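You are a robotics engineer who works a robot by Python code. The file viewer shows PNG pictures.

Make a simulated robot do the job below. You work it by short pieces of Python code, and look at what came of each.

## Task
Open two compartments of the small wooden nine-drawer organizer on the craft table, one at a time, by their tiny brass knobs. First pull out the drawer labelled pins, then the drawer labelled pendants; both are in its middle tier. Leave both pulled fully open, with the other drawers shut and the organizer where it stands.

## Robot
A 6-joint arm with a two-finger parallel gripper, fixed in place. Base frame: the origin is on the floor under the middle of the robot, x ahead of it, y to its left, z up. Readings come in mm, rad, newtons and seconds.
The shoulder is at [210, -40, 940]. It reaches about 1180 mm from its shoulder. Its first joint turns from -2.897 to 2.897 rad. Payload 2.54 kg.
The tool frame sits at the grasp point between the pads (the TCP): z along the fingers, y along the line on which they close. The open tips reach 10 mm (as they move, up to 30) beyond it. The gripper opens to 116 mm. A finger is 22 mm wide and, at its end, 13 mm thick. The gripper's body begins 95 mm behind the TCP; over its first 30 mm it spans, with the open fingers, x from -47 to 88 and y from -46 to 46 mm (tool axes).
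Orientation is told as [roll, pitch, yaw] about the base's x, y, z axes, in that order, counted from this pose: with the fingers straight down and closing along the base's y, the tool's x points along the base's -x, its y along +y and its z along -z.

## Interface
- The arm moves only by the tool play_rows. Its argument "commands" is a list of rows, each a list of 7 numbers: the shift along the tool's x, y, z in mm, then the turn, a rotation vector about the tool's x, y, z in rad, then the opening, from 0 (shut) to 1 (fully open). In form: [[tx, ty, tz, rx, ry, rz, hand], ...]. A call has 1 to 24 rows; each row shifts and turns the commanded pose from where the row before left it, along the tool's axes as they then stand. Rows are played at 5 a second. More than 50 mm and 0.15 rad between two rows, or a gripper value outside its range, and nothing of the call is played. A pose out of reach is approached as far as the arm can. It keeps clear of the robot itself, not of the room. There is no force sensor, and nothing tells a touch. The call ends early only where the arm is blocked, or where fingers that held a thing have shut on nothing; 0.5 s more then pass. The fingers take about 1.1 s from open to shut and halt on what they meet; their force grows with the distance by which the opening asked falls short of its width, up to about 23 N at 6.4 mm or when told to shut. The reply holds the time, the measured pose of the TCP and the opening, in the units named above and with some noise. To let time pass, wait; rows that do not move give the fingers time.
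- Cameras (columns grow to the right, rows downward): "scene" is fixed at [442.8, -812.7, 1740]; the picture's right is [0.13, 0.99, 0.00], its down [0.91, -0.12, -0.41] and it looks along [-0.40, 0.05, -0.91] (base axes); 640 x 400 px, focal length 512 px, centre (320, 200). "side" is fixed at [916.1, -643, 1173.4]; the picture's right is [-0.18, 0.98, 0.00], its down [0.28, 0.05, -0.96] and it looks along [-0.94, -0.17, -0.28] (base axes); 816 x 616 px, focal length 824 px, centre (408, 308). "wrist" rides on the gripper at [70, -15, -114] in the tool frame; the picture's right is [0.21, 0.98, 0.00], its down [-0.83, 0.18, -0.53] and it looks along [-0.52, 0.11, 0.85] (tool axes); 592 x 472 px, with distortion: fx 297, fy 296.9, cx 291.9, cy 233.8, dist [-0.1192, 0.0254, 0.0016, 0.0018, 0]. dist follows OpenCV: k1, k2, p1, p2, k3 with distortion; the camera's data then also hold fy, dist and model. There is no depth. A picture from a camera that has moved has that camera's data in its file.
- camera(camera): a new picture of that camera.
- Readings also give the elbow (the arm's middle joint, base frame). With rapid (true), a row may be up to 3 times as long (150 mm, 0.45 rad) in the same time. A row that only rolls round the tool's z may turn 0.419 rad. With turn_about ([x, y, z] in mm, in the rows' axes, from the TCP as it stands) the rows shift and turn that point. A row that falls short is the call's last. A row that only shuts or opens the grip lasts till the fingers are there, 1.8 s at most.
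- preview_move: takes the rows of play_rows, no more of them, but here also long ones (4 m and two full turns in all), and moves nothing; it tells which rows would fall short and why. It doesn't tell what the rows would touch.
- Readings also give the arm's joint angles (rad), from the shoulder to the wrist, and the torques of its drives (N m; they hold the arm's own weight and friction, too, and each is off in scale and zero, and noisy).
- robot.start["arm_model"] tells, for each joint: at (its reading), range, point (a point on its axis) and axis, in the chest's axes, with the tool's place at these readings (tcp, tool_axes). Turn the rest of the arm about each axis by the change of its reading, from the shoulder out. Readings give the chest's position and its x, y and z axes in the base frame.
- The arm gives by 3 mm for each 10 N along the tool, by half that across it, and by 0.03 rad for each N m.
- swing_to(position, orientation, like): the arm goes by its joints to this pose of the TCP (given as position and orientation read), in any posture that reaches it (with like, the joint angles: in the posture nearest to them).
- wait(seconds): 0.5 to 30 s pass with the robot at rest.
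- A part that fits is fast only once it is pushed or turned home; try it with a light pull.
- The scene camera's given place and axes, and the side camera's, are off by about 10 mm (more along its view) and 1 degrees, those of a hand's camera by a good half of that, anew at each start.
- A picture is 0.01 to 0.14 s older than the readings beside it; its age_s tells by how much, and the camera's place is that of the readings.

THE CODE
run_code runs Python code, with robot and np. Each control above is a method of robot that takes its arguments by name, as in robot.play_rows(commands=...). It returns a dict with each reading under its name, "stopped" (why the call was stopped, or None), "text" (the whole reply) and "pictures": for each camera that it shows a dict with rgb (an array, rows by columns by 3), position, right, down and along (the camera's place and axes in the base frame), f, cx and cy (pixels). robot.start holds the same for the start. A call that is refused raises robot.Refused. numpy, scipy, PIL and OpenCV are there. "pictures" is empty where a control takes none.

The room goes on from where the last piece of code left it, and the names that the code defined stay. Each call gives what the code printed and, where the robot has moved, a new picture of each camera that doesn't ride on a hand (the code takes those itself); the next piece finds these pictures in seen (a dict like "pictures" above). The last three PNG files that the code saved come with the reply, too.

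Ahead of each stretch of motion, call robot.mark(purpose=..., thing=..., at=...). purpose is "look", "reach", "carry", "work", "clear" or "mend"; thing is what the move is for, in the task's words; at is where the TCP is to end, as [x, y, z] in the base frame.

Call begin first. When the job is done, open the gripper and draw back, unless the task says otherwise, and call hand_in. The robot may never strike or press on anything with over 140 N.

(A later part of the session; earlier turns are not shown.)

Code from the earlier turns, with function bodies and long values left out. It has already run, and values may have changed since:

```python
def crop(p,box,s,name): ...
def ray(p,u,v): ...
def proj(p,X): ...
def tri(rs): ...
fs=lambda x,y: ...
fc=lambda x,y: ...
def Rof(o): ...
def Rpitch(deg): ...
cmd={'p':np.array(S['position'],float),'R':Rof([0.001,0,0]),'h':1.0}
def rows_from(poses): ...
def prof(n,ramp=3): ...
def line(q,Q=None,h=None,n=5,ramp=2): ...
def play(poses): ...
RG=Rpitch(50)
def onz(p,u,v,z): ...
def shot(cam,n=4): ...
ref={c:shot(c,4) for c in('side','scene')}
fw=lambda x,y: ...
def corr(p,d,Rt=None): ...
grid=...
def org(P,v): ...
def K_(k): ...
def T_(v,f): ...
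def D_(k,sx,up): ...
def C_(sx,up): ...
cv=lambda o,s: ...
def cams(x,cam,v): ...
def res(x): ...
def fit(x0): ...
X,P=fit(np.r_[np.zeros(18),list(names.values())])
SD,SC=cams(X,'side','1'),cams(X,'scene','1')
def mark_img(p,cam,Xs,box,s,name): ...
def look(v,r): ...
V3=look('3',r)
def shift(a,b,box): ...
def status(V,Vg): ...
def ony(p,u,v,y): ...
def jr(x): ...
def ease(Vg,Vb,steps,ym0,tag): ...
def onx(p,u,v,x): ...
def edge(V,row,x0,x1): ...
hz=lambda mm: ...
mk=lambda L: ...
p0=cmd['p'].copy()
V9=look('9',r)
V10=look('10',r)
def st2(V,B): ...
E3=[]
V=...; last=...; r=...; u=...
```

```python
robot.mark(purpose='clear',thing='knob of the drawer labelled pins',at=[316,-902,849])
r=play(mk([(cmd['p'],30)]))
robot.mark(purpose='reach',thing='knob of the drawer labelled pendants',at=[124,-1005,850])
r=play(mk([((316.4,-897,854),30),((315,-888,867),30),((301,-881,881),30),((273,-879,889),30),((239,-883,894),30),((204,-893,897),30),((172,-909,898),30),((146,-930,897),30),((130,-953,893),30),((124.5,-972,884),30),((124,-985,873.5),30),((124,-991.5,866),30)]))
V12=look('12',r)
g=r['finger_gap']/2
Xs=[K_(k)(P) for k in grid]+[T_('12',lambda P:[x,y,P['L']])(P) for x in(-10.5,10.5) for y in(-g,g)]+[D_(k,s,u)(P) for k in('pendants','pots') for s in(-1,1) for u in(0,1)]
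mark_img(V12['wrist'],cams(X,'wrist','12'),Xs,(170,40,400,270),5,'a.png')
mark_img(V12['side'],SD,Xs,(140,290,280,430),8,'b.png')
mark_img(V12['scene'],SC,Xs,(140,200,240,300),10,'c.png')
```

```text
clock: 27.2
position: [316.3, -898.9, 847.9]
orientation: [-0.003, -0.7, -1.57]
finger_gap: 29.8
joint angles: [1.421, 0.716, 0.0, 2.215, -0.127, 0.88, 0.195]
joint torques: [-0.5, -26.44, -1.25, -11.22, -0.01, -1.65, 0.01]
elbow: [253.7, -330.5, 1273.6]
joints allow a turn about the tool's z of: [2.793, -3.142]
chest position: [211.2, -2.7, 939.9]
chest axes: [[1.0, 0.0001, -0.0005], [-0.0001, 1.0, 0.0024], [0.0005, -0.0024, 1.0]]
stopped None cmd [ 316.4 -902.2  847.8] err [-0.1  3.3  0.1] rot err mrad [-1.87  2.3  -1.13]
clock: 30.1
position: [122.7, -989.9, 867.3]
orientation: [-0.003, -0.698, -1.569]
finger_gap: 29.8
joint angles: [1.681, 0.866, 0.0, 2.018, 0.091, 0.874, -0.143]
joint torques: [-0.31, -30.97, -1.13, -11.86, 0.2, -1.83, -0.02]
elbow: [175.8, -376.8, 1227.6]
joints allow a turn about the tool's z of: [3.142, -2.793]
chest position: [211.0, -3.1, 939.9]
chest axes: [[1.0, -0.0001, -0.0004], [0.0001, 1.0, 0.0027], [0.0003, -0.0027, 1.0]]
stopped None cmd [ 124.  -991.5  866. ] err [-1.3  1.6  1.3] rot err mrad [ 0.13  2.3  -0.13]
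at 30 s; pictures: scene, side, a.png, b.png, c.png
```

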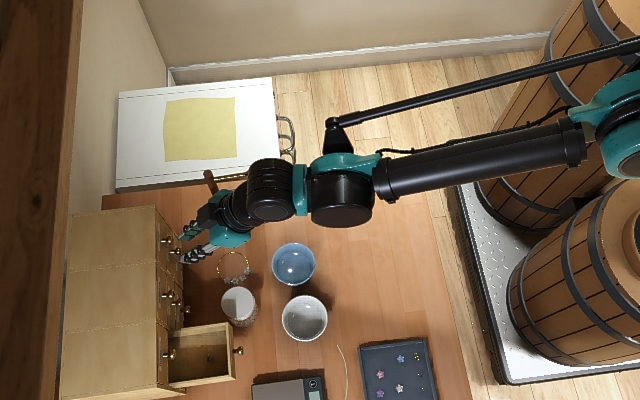

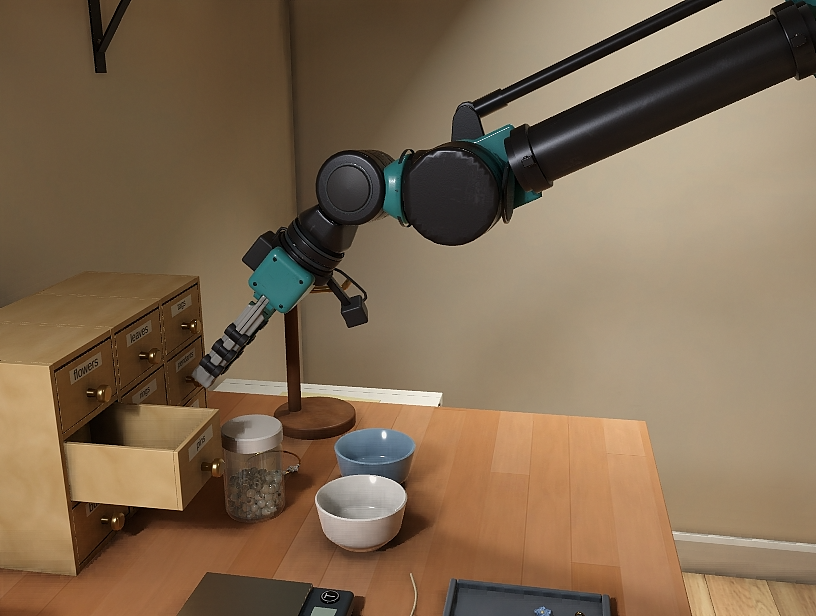

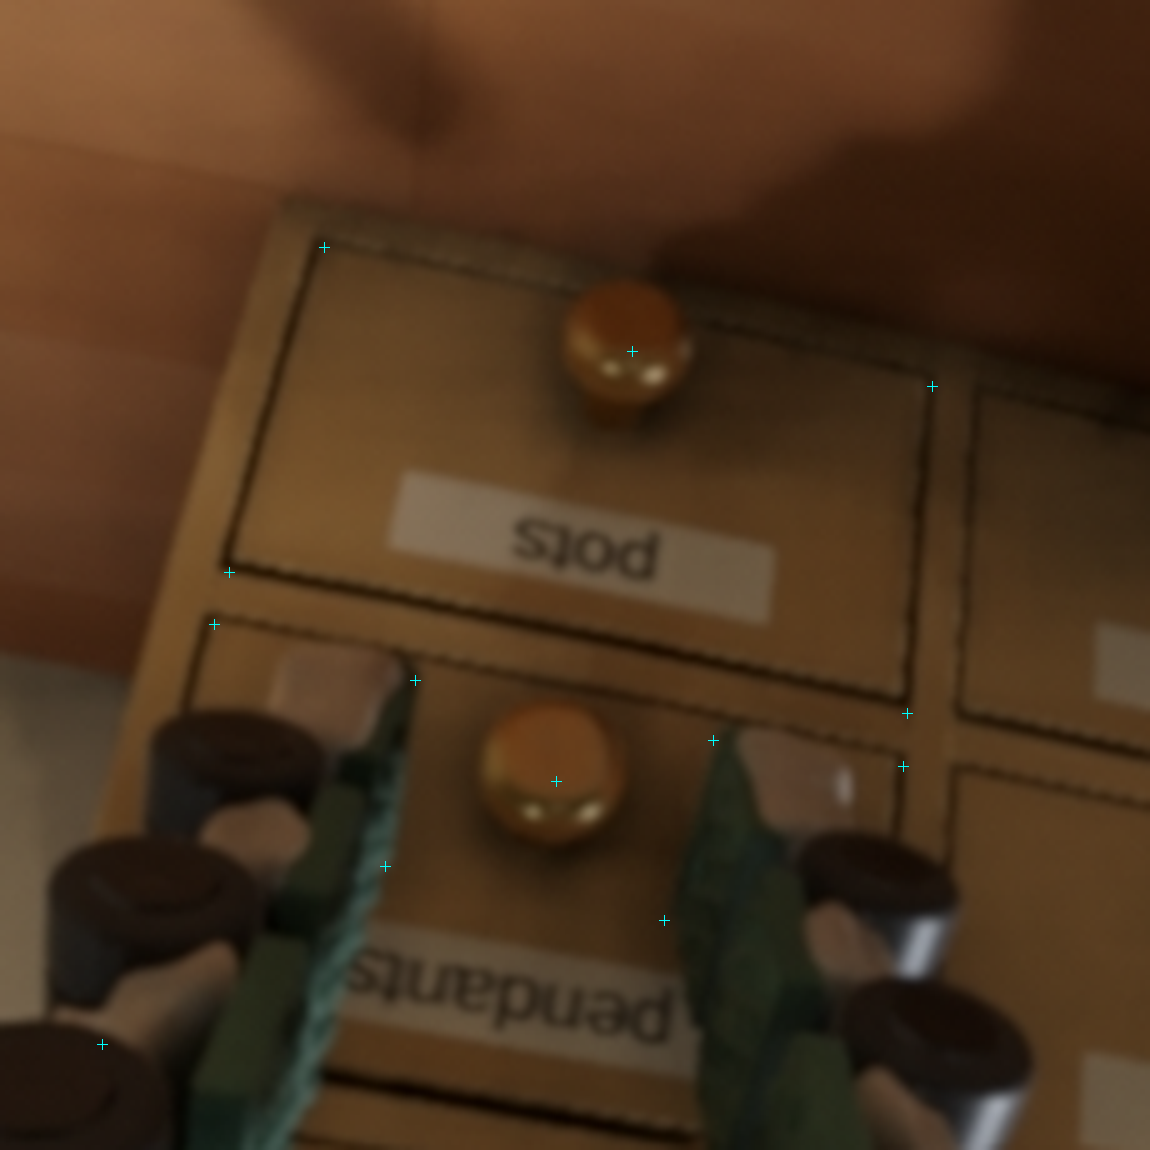

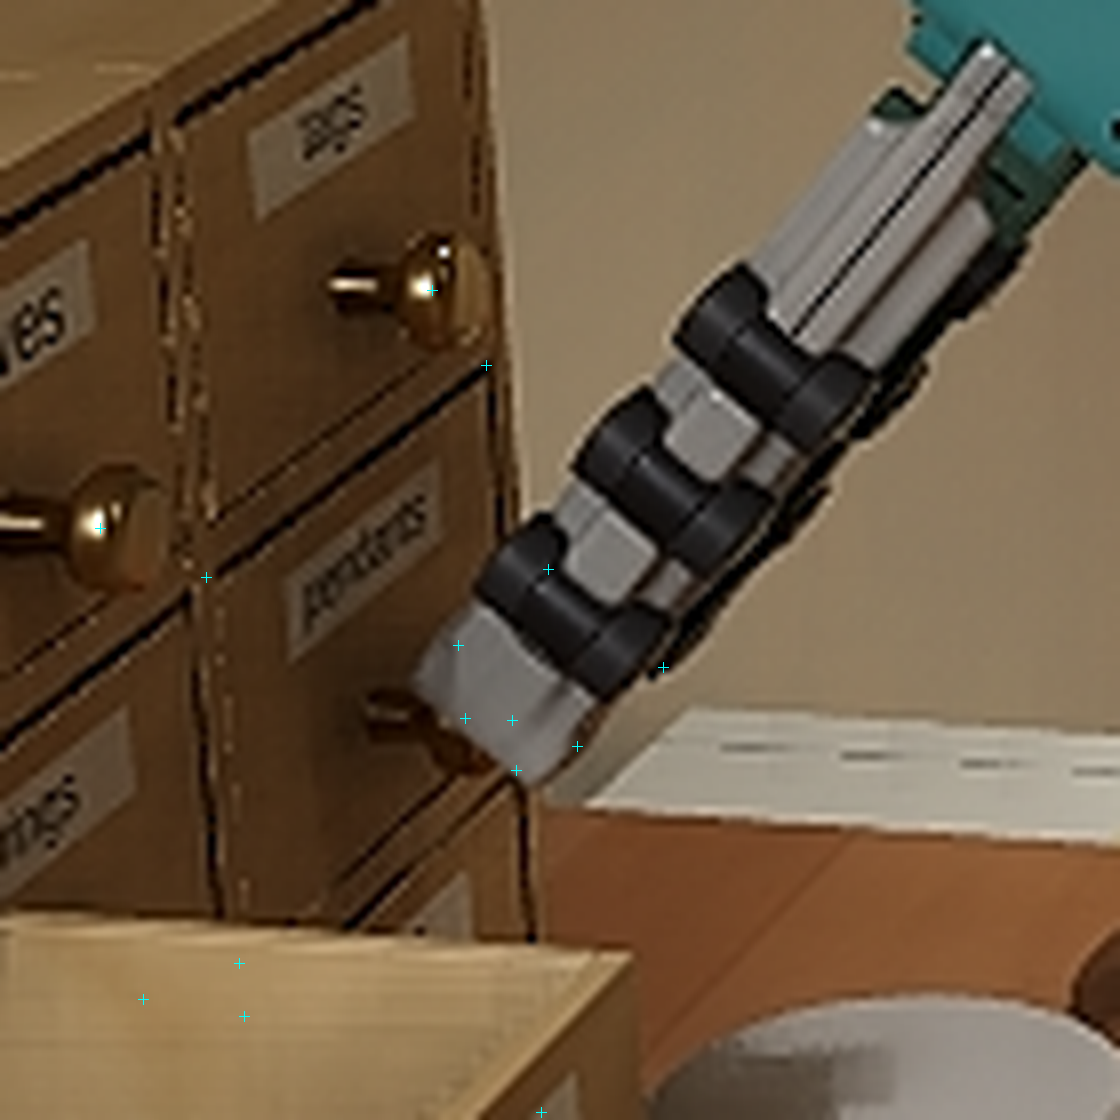

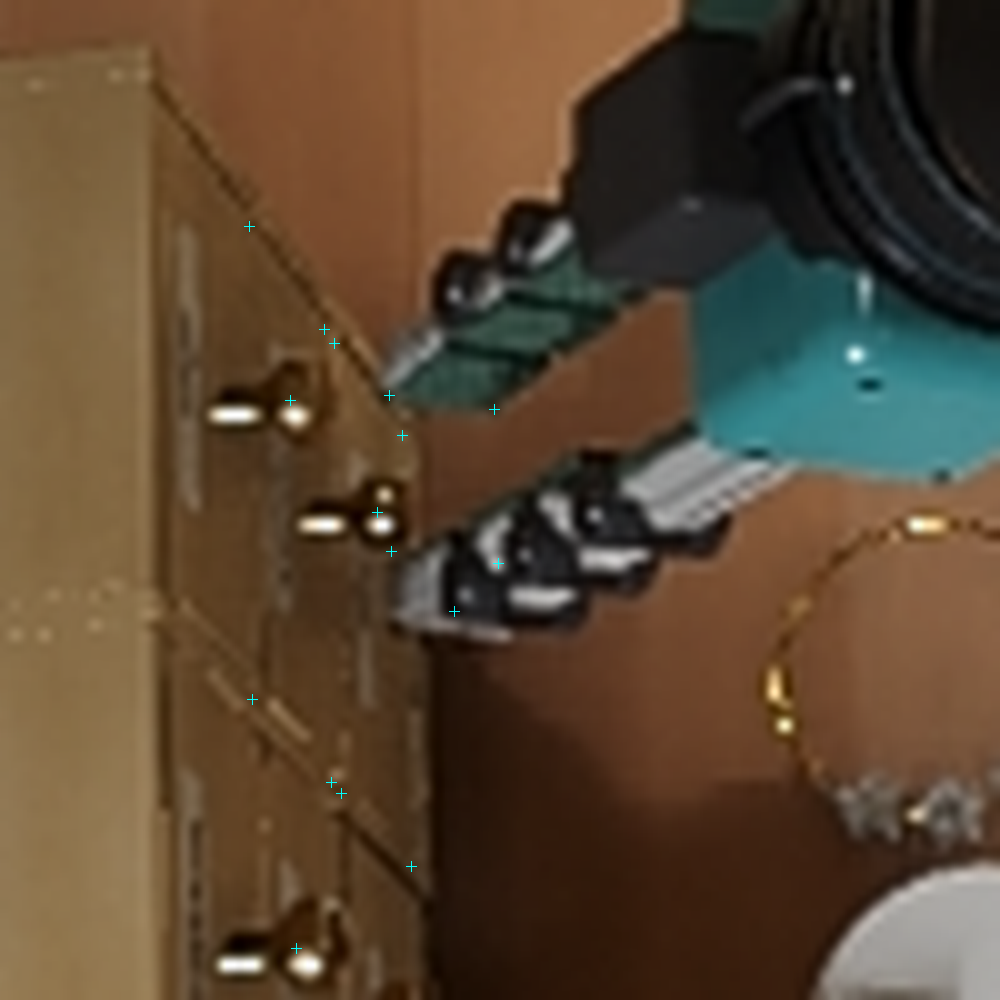

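```python
ps=line(cmd['p']+[0,-14.3,-18.2],h=0.22,n=4,ramp=1);ps+=[(ps[-1][0],RG,hz(12.2))]
r=play(ps)
V13=look('13',r);st2(V13,V12);print(shift(V10['wrist'],V13['wrist'],(258,190,298,236)))
crop(V13['wrist'],(170,60,400,290),5,'a.png');crop(V13['side'],(140,290,280,430),8,'b.png')
print(shift(ref['scene'],V13['scene'],(130,200,160,230)),shift(ref['scene'],V13['scene'],(130,365,160,398)))
```

```text
clock: 31.8
position: [123.8, -1004.0, 849.4]
orientation: [-0.005, -0.697, -1.57]
finger_gap: 15.7
joint angles: [1.677, 0.916, 0.0, 2.019, 0.087, 0.876, -0.138]
joint torques: [-1.08, -31.15, -0.9, -12.18, 0.15, -1.76, 0.11]
elbow: [173.5, -391.3, 1210.3]
joints allow a turn about the tool's z of: [3.142, -2.793]
chest position: [211.0, -3.1, 939.9]
chest axes: [[1.0, 0.0, -0.0004], [0.0, 1.0, 0.0028], [0.0004, -0.0028, 1.0]]
stopped None cmd [  124.  -1005.8   847.8] err [-0.2  1.8  1.6] rot err mrad [ 1.13  3.83 -2.42]
{'org': (array([-0.05,  0.03], dtype=float32), 1.0), 'orglow': (array([-0.07,  0.01], dtype=float32), 0.99), 'orgsc': (array([ 0.01, -0.02], dtype=float32), 0.99), 'knob': (array([9, 9]), 0)}
(array([-0.31,  0.19], dtype=float32), 0.78)
(array([ 0.59, -0.06], dtype=float32), 0.86) (array([ 1.9, -0.4], dtype=float32), 0.95)
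at 32 s; pictures: scene, side, a.png, b.png
```

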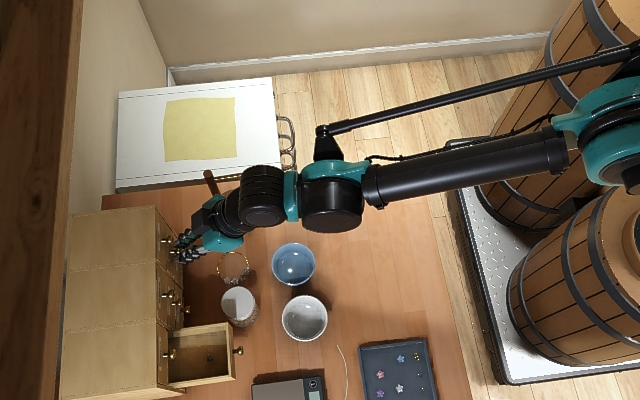

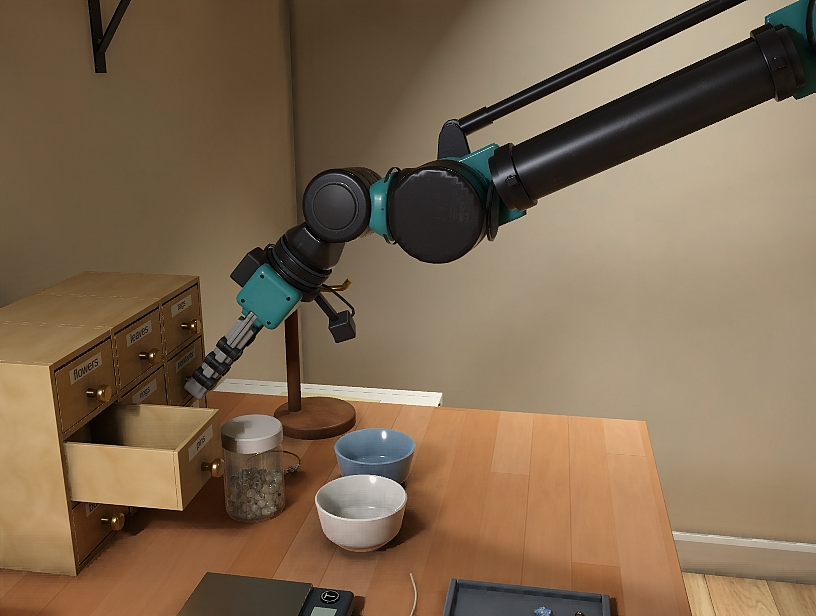

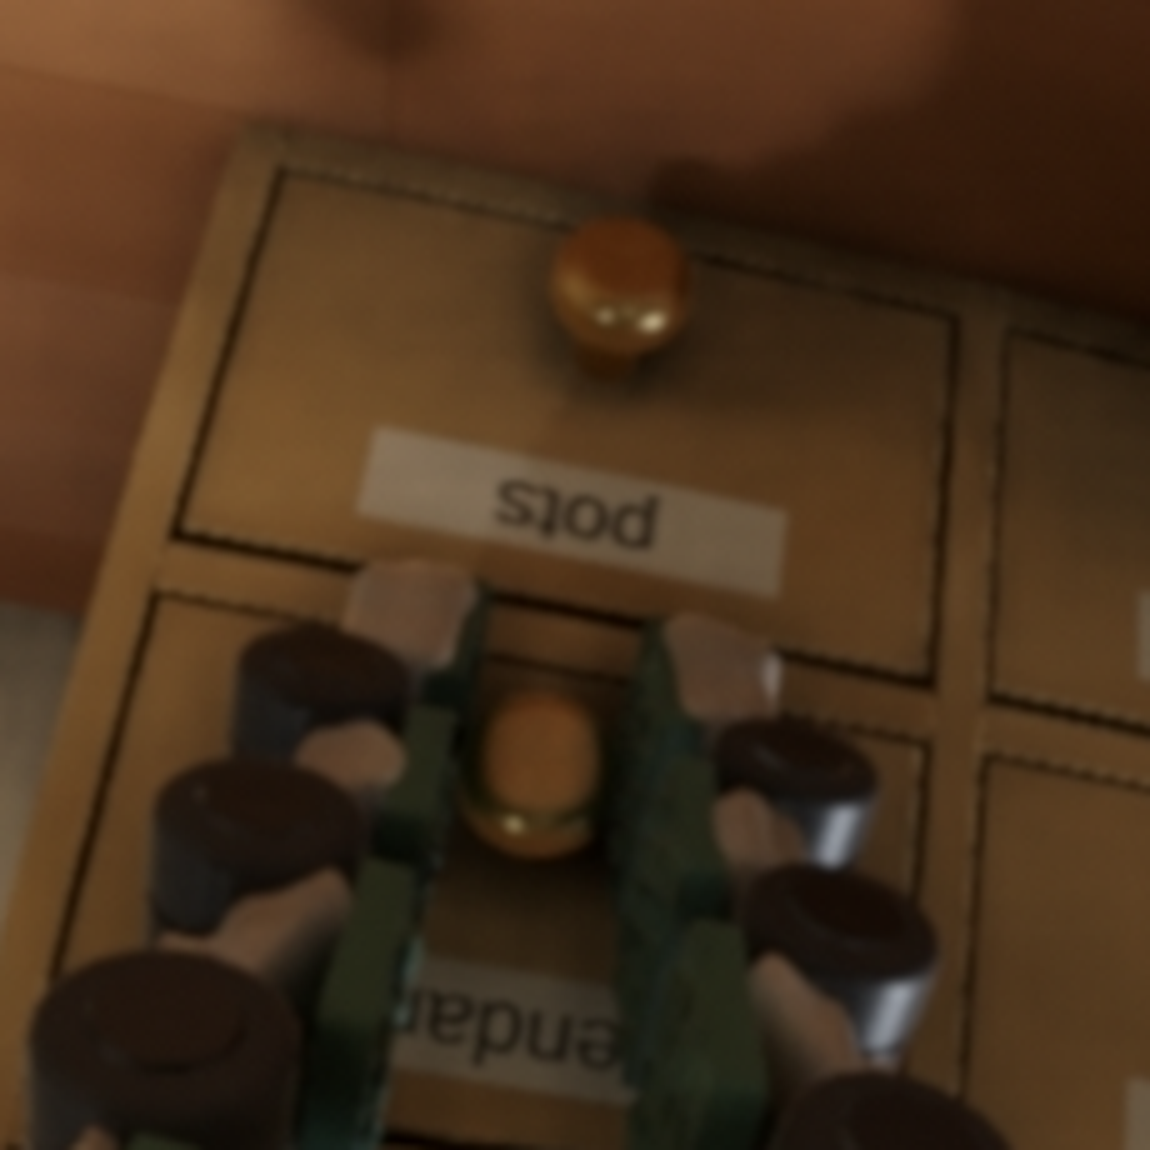

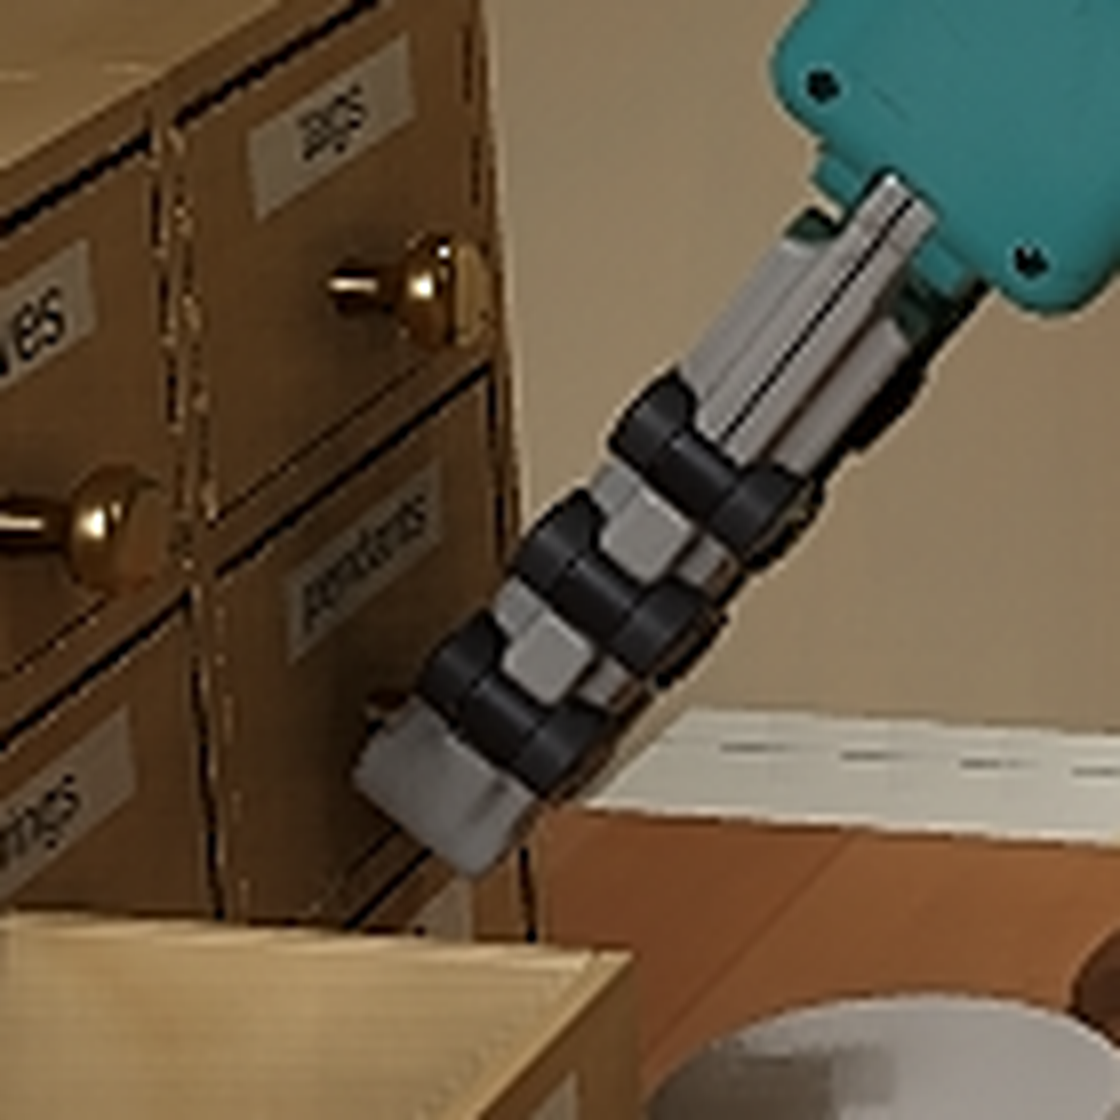

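```python
robot.mark(purpose='work',thing='drawer labelled pendants',at=[123,-904,849.5])
ym1=r['position'][1]
r=play(line(cmd['p']+[-0.8,98,0.1],n=12,ramp=3))
V14=look('14',r);st2(V14,V13);print('pulled',r['position'][1]-ym1, shift(V13['side'],V14['side'],(150,268,205,335)))
crop(V14['wrist'],(0,0,592,472),2,'a.png');crop(V14['side'],(140,290,340,450),6,'b.png');crop(V14['scene'],(140,195,290,400),6,'c.png')
```

```text
clock: 35.3
position: [122.6, -907.4, 849.4]
orientation: [-0.004, -0.692, -1.569]
finger_gap: 15.7
joint angles: [1.693, 0.723, 0.0, 2.201, 0.099, 0.883, -0.161]
joint torques: [1.54, -28.51, -1.42, -12.49, 0.0, -3.05, 0.07]
elbow: [174.1, -332.7, 1273.4]
joints allow a turn about the tool's z of: [3.142, -2.793]
chest position: [211.1, -3.1, 939.9]
chest axes: [[1.0, 0.0, -0.0004], [0.0, 1.0, 0.0028], [0.0004, -0.0028, 1.0]]
stopped None cmd [ 123.2 -907.8  847.9] err [-0.6  0.4  1.5] rot err mrad [ 6.13  3.08 -0.77]
{'org': (array([-0.5 , -0.63], dtype=float32), 0.96), 'orglow': (array([ 0.01, -0.45], dtype=float32), 0.95), 'orgsc': (array([-0.49,  0.05], dtype=float32), 0.84), 'knob': (array([ 0.27, -0.62], dtype=float32), 0.82)}
pulled 96.60000000000002 (array([-0.55, -0.46], dtype=float32), 0.92)
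at 35 s; pictures: scene, side, a.png, b.png, c.png
```

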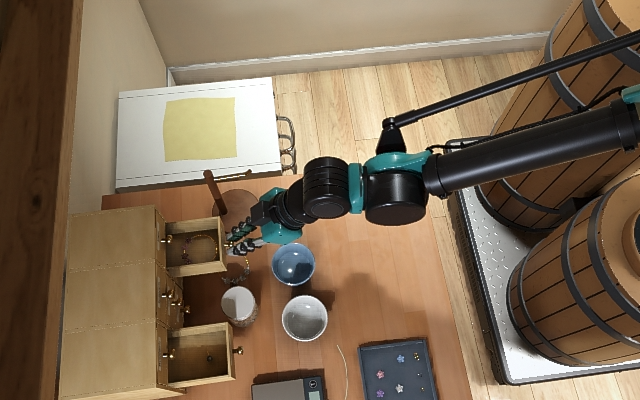

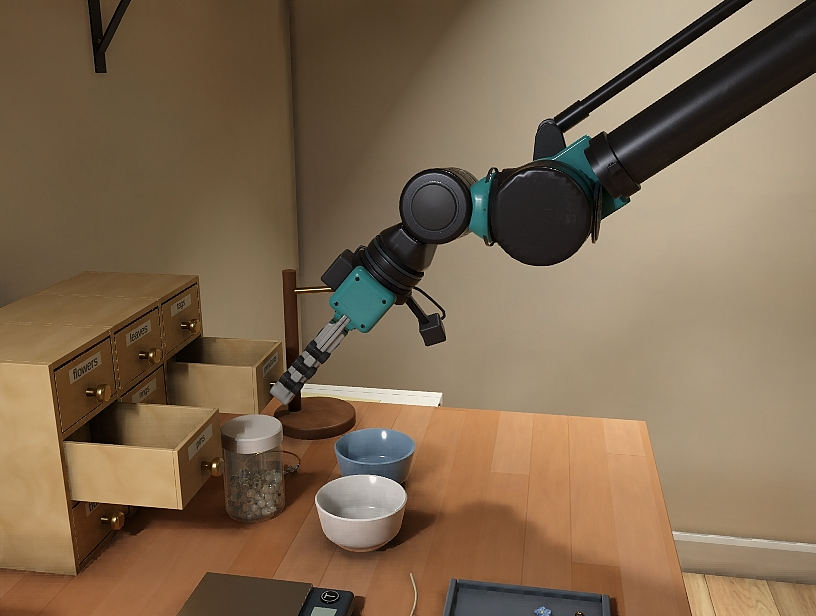

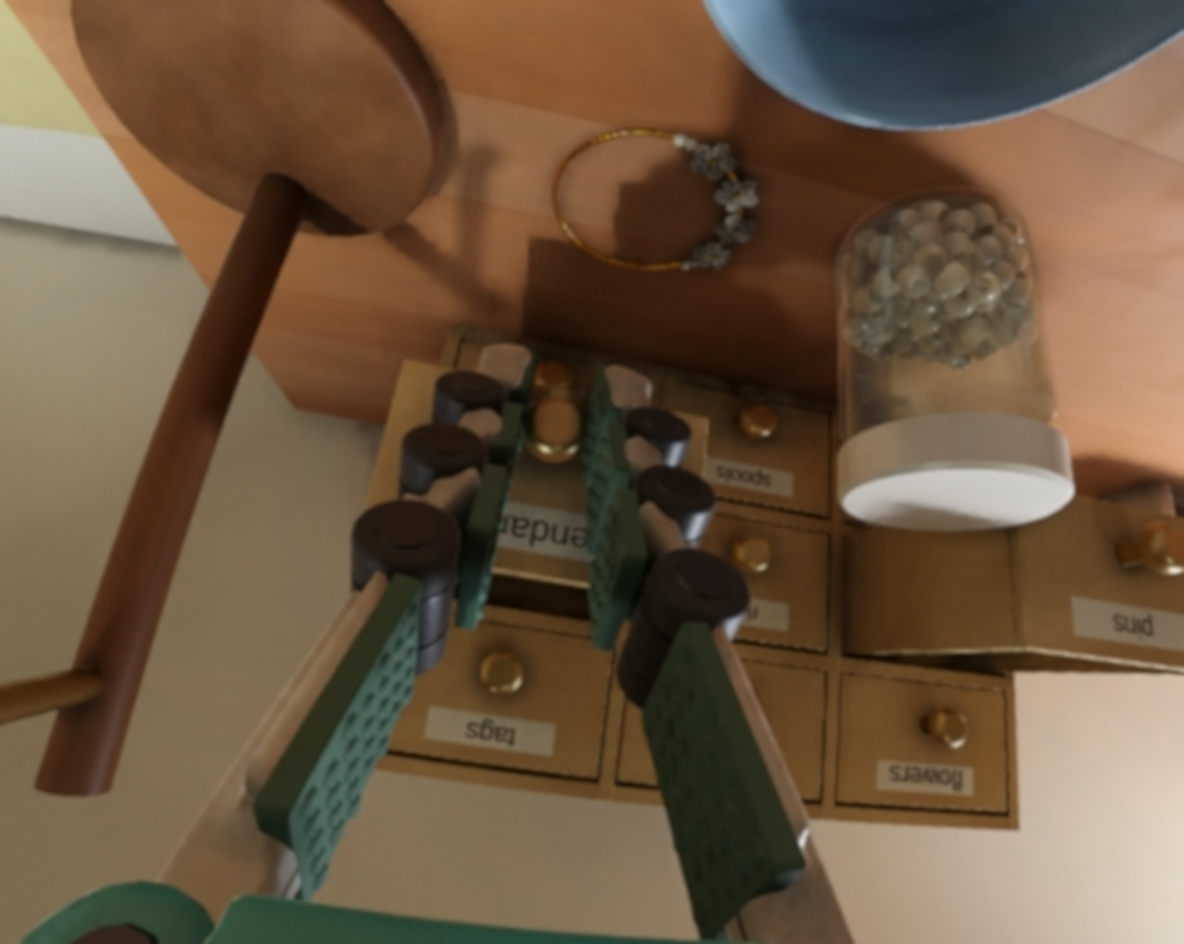

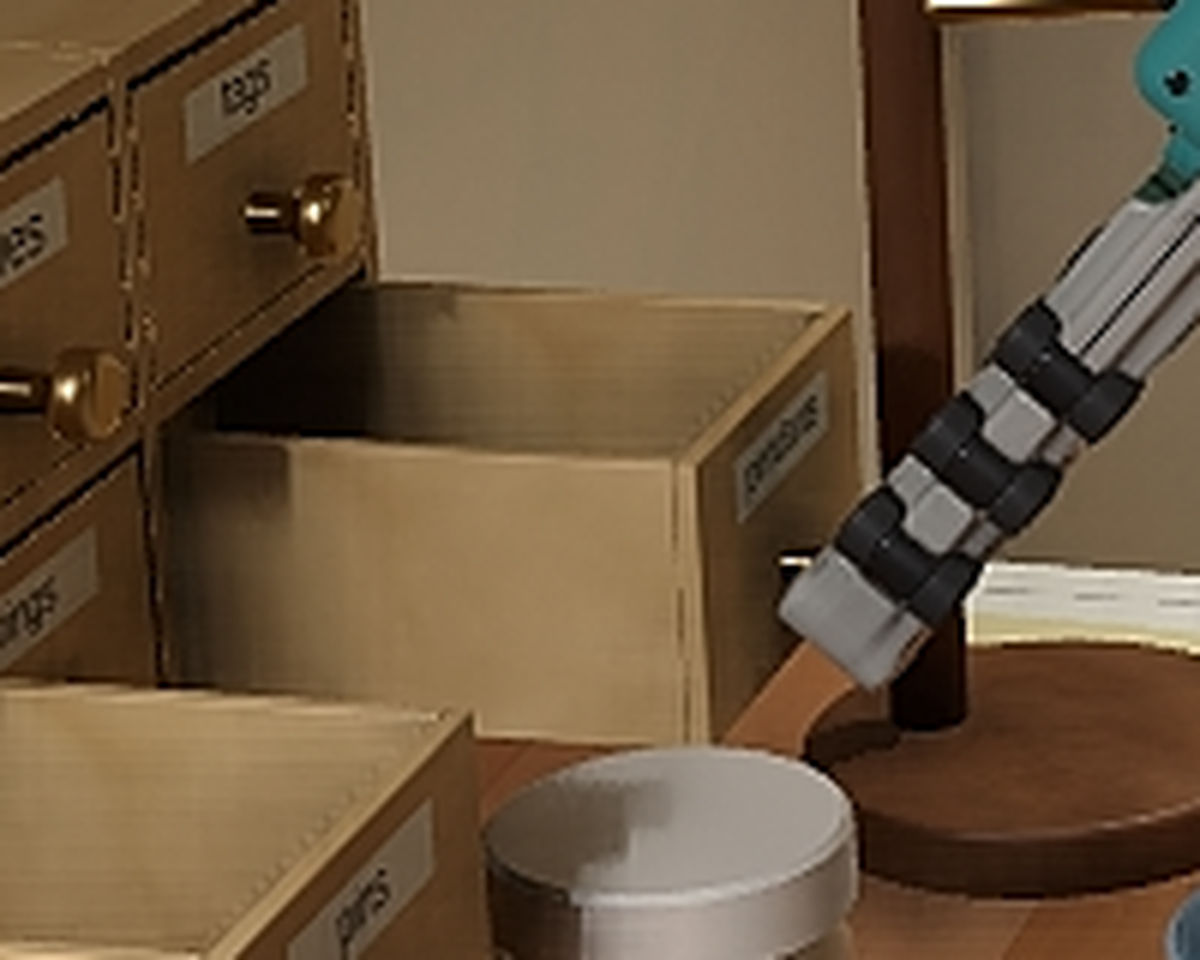

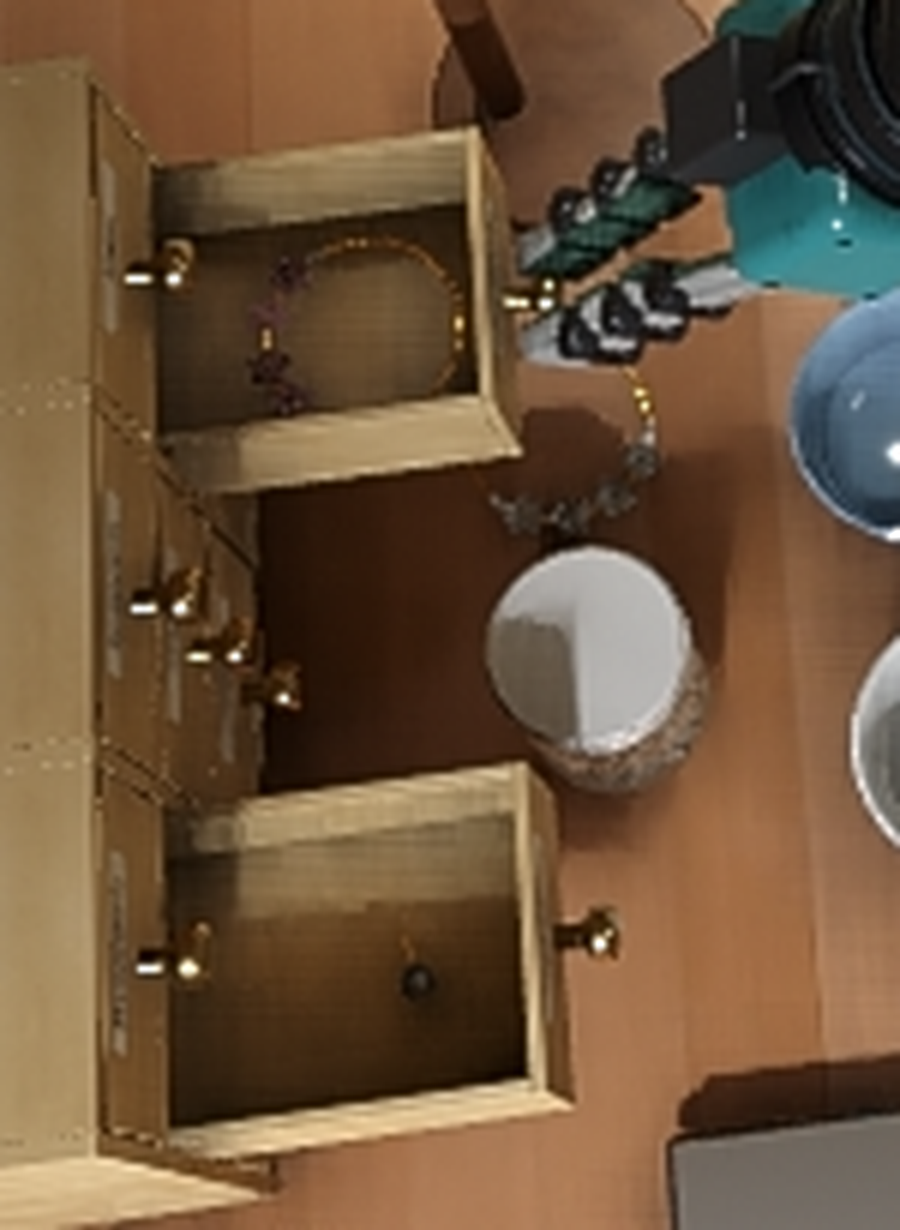

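```python
r=play(line(cmd['p']+[0,4.5,-0.2],n=1))
V15=look('15',r);st2(V15,V13);print('pulled',r['position'][1]-ym1, shift(V13['side'],V15['side'],(150,268,205,335)))
for V in(V14,V15):
    u=edge(V,390,245,275);print(u,onx(SD,u,390,166.5)[1])
```

```text
clock: 36.4
position: [122.7, -903.2, 849.7]
orientation: [-0.004, -0.697, -1.567]
finger_gap: 15.7
joint angles: [1.695, 0.714, 0.0, 2.211, 0.103, 0.876, -0.162]
joint torques: [1.66, -28.64, -1.07, -10.37, -0.13, -0.63, 0.07]
elbow: [174.5, -328.9, 1277.2]
joints allow a turn about the tool's z of: [3.142, -2.793]
chest position: [211.1, -3.2, 939.9]
chest axes: [[1.0, 0.0, -0.0004], [0.0, 1.0, 0.0028], [0.0004, -0.0028, 1.0]]
stopped None cmd [ 123.2 -903.3  847.7] err [-0.5  0.1  2. ] rot err mrad [1.13 3.07 1.23]
{'org': (array([0.17, 0.03], dtype=float32), 0.98), 'orglow': (array([0.17, 0.03], dtype=float32), 0.98), 'orgsc': (array([ 0.05, -0.01], dtype=float32), 0.9), 'knob': (array([ 0.45, -2.14], dtype=float32), 0.78)}
pulled 100.79999999999995 (array([0.31, 0.01], dtype=float32), 0.94)
256.3143314454568 -939.0293799454058
259.34428794992175 -935.7276394095295
at 36 s; pictures: scene, side
```

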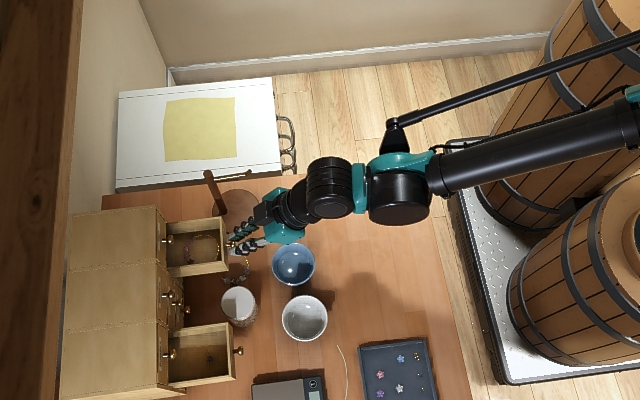

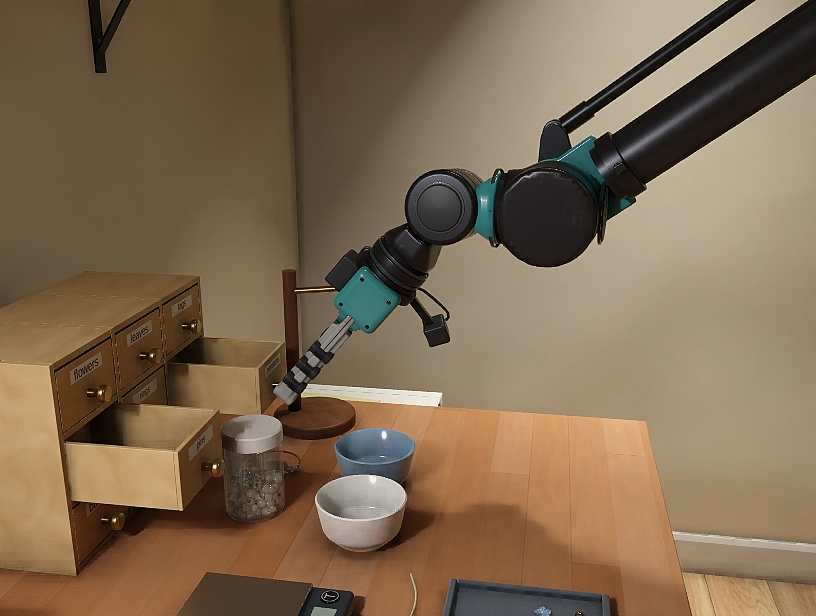

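```python
robot.mark(purpose='clear',thing='knob of the drawer labelled pendants',at=[150,-790,1000])
p0=cmd['p'].copy()
r=play(mk([(p0,32),(p0+[0,7,8],32),(p0+[1,20,24],34),(p0+[7,39,49],45),(p0+[14,61,79],62),(p0+[20,82,108],82),(p0+[24,98,130],100),(p0+[26,108,145],116),(p0+[27,112,151],116)]))
V16=look('16',r)
crop(V16['wrist'],(0,0,592,472),2,'a.png');crop(V16['side'],(20,255,340,590),4,'b.png');crop(V16['scene'],(130,165,330,400),5,'c.png')
u=edge(V16,390,245,275);print('pendants front',onx(SD,u,390,166.5)[1])
u=edge(V16,503,160,205);print('pins front',onx(SD,u,503,359)[1])
print(shift(ref['scene'],V16['scene'],(130,200,160,230)),shift(ref['scene'],V16['scene'],(130,365,160,398)))
```

```text
clock: 39.8
position: [150.8, -790.2, 1000.1]
orientation: [-0.002, -0.7, -1.57]
finger_gap: 115.7
joint angles: [1.674, 0.318, 0.0, 2.026, 0.086, 0.876, -0.134]
joint torques: [-0.33, -18.87, -1.14, -11.67, 0.24, -1.7, 0.02]
elbow: [196.9, -177.5, 1364.2]
joints allow a turn about the tool's z of: [3.142, -2.793]
chest position: [210.2, -1.3, 939.2]
chest axes: [[1.0, 0.0, -0.0004], [0.0, 1.0, 0.0018], [0.0004, -0.0018, 1.0]]
stopped None cmd [ 150.2 -791.3  998.7] err [0.6 1.1 1.4] rot err mrad [-1.87  1.53 -0.49]
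pendants front -935.7561305113957
pins front -933.6977443469258
(array([ 0.69, -0.01], dtype=float32), 0.86) (array([ 2.1, -0.3], dtype=float32), 0.91)
at 40 s; pictures: scene, side, a.png, b.png, c.png
```

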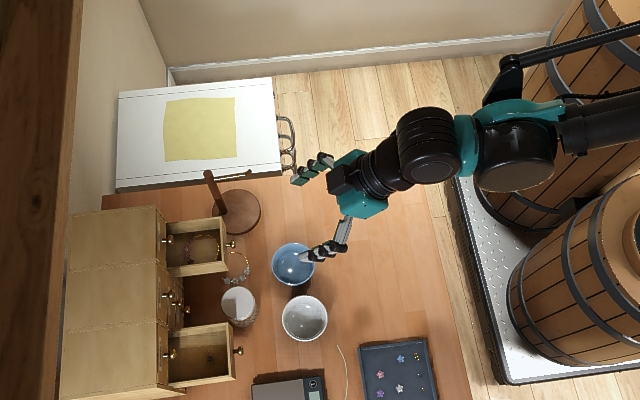

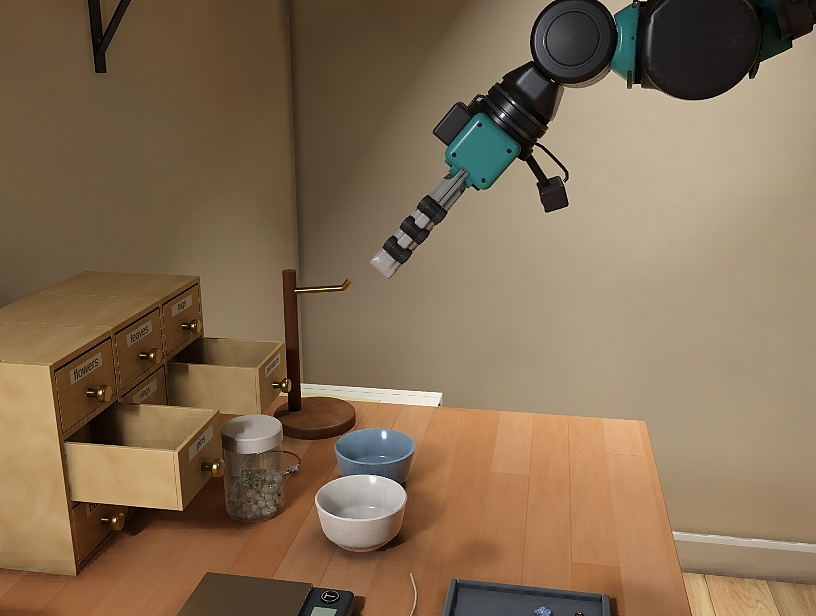

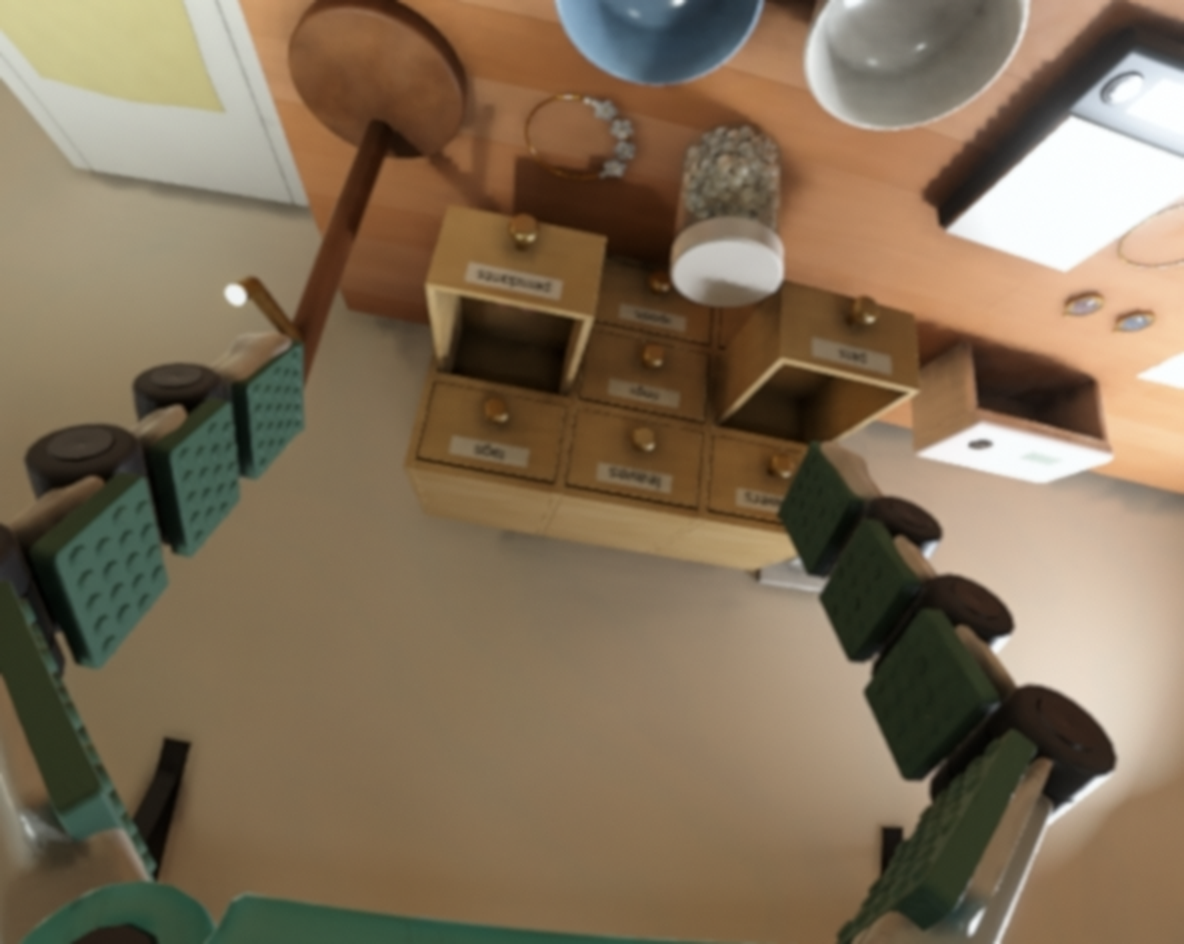

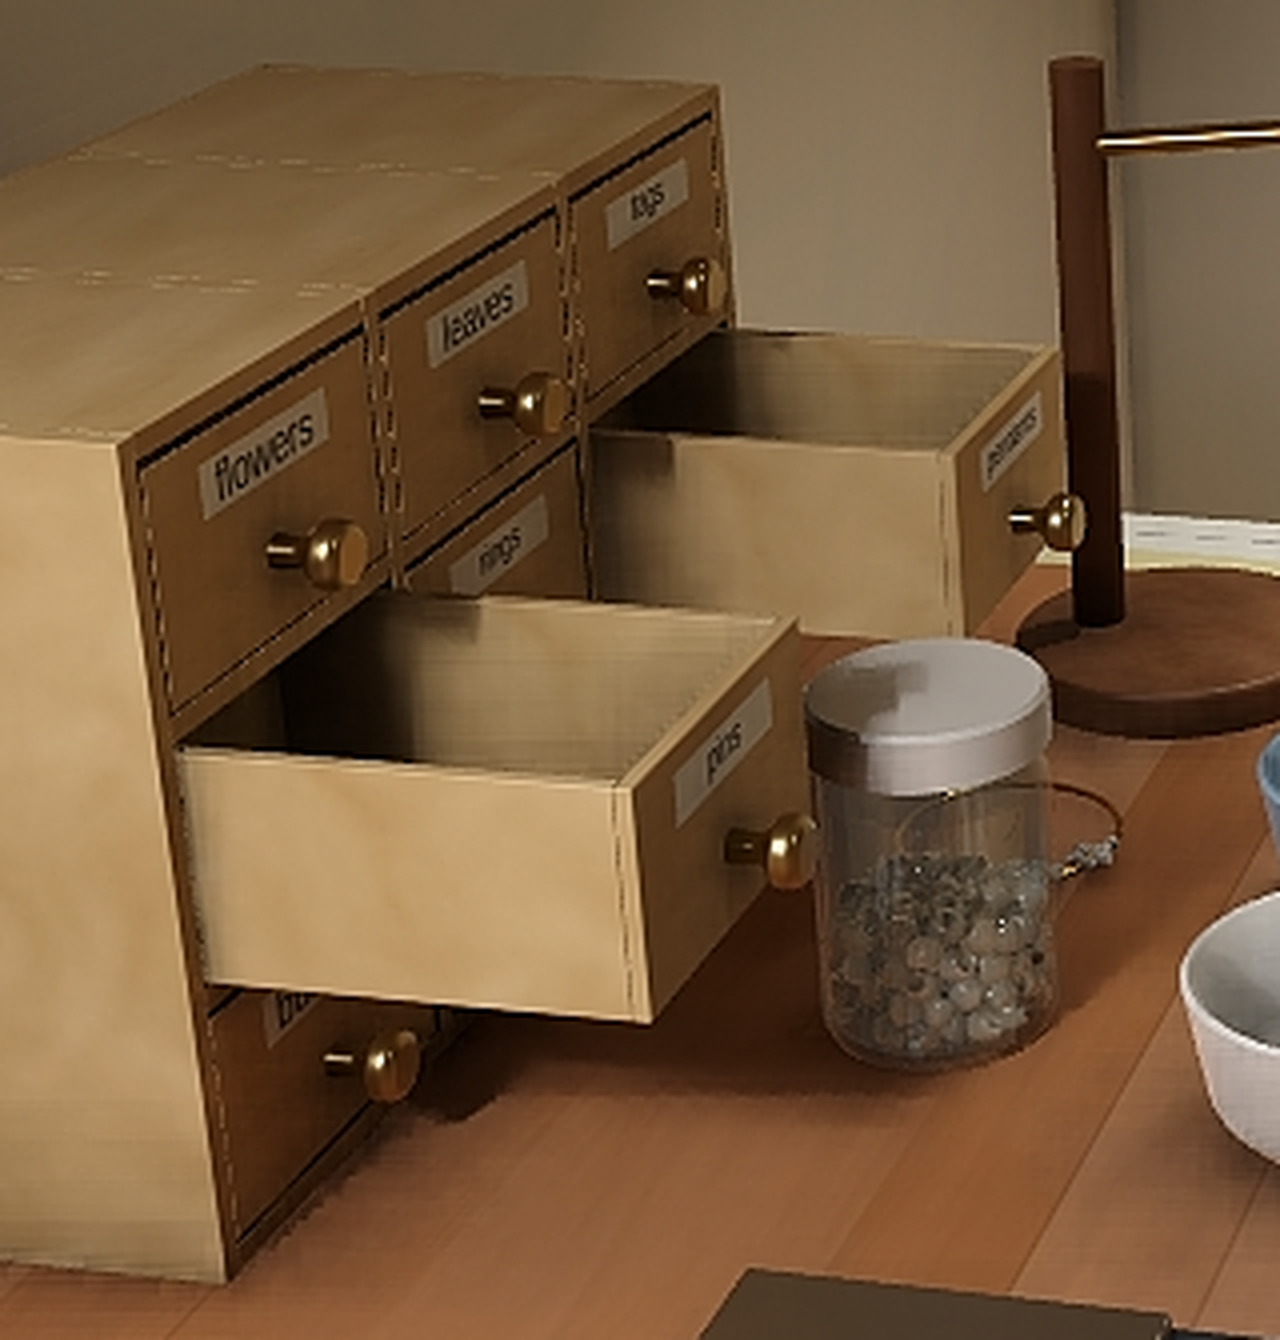

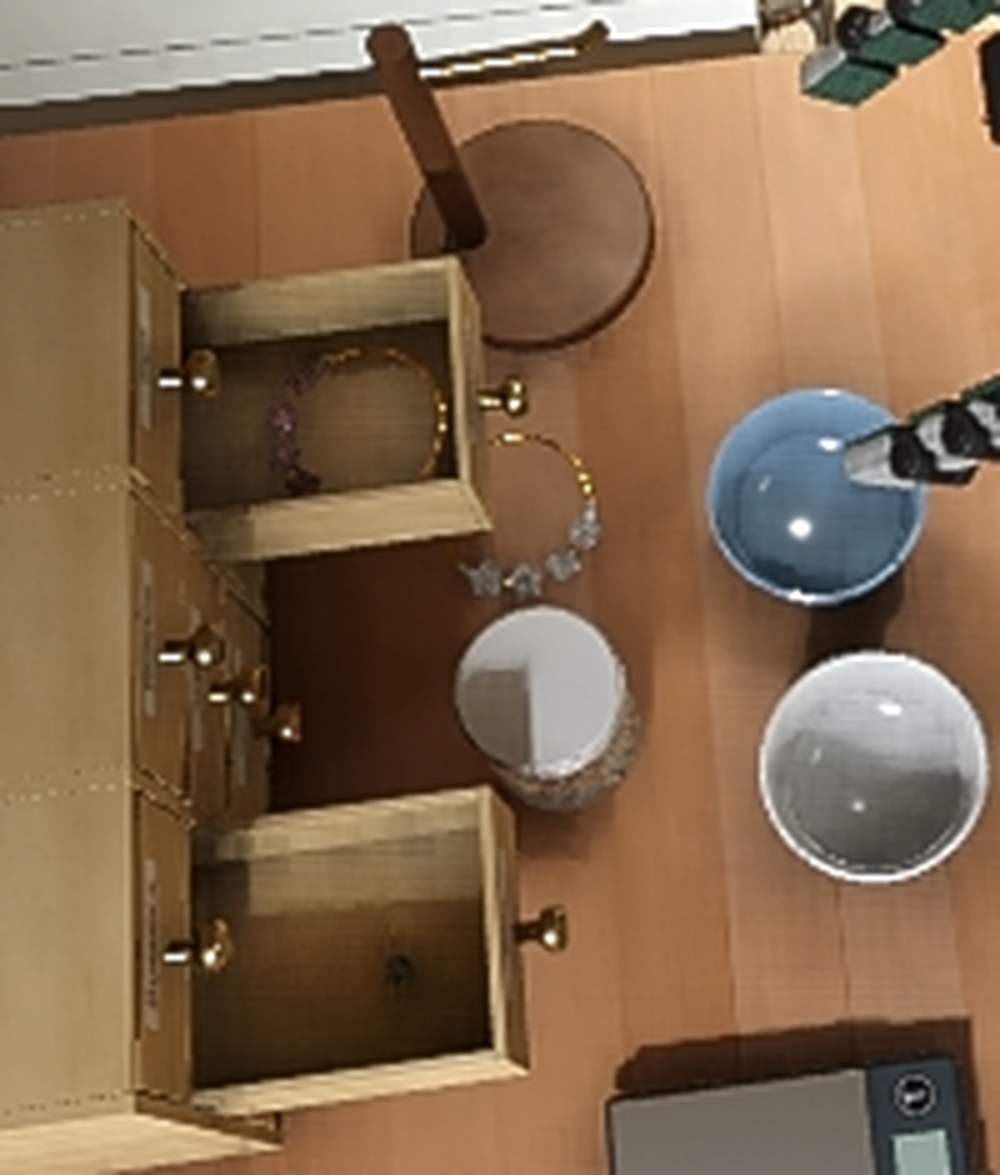

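Request:
hand_in()

```text
Handed in.
```

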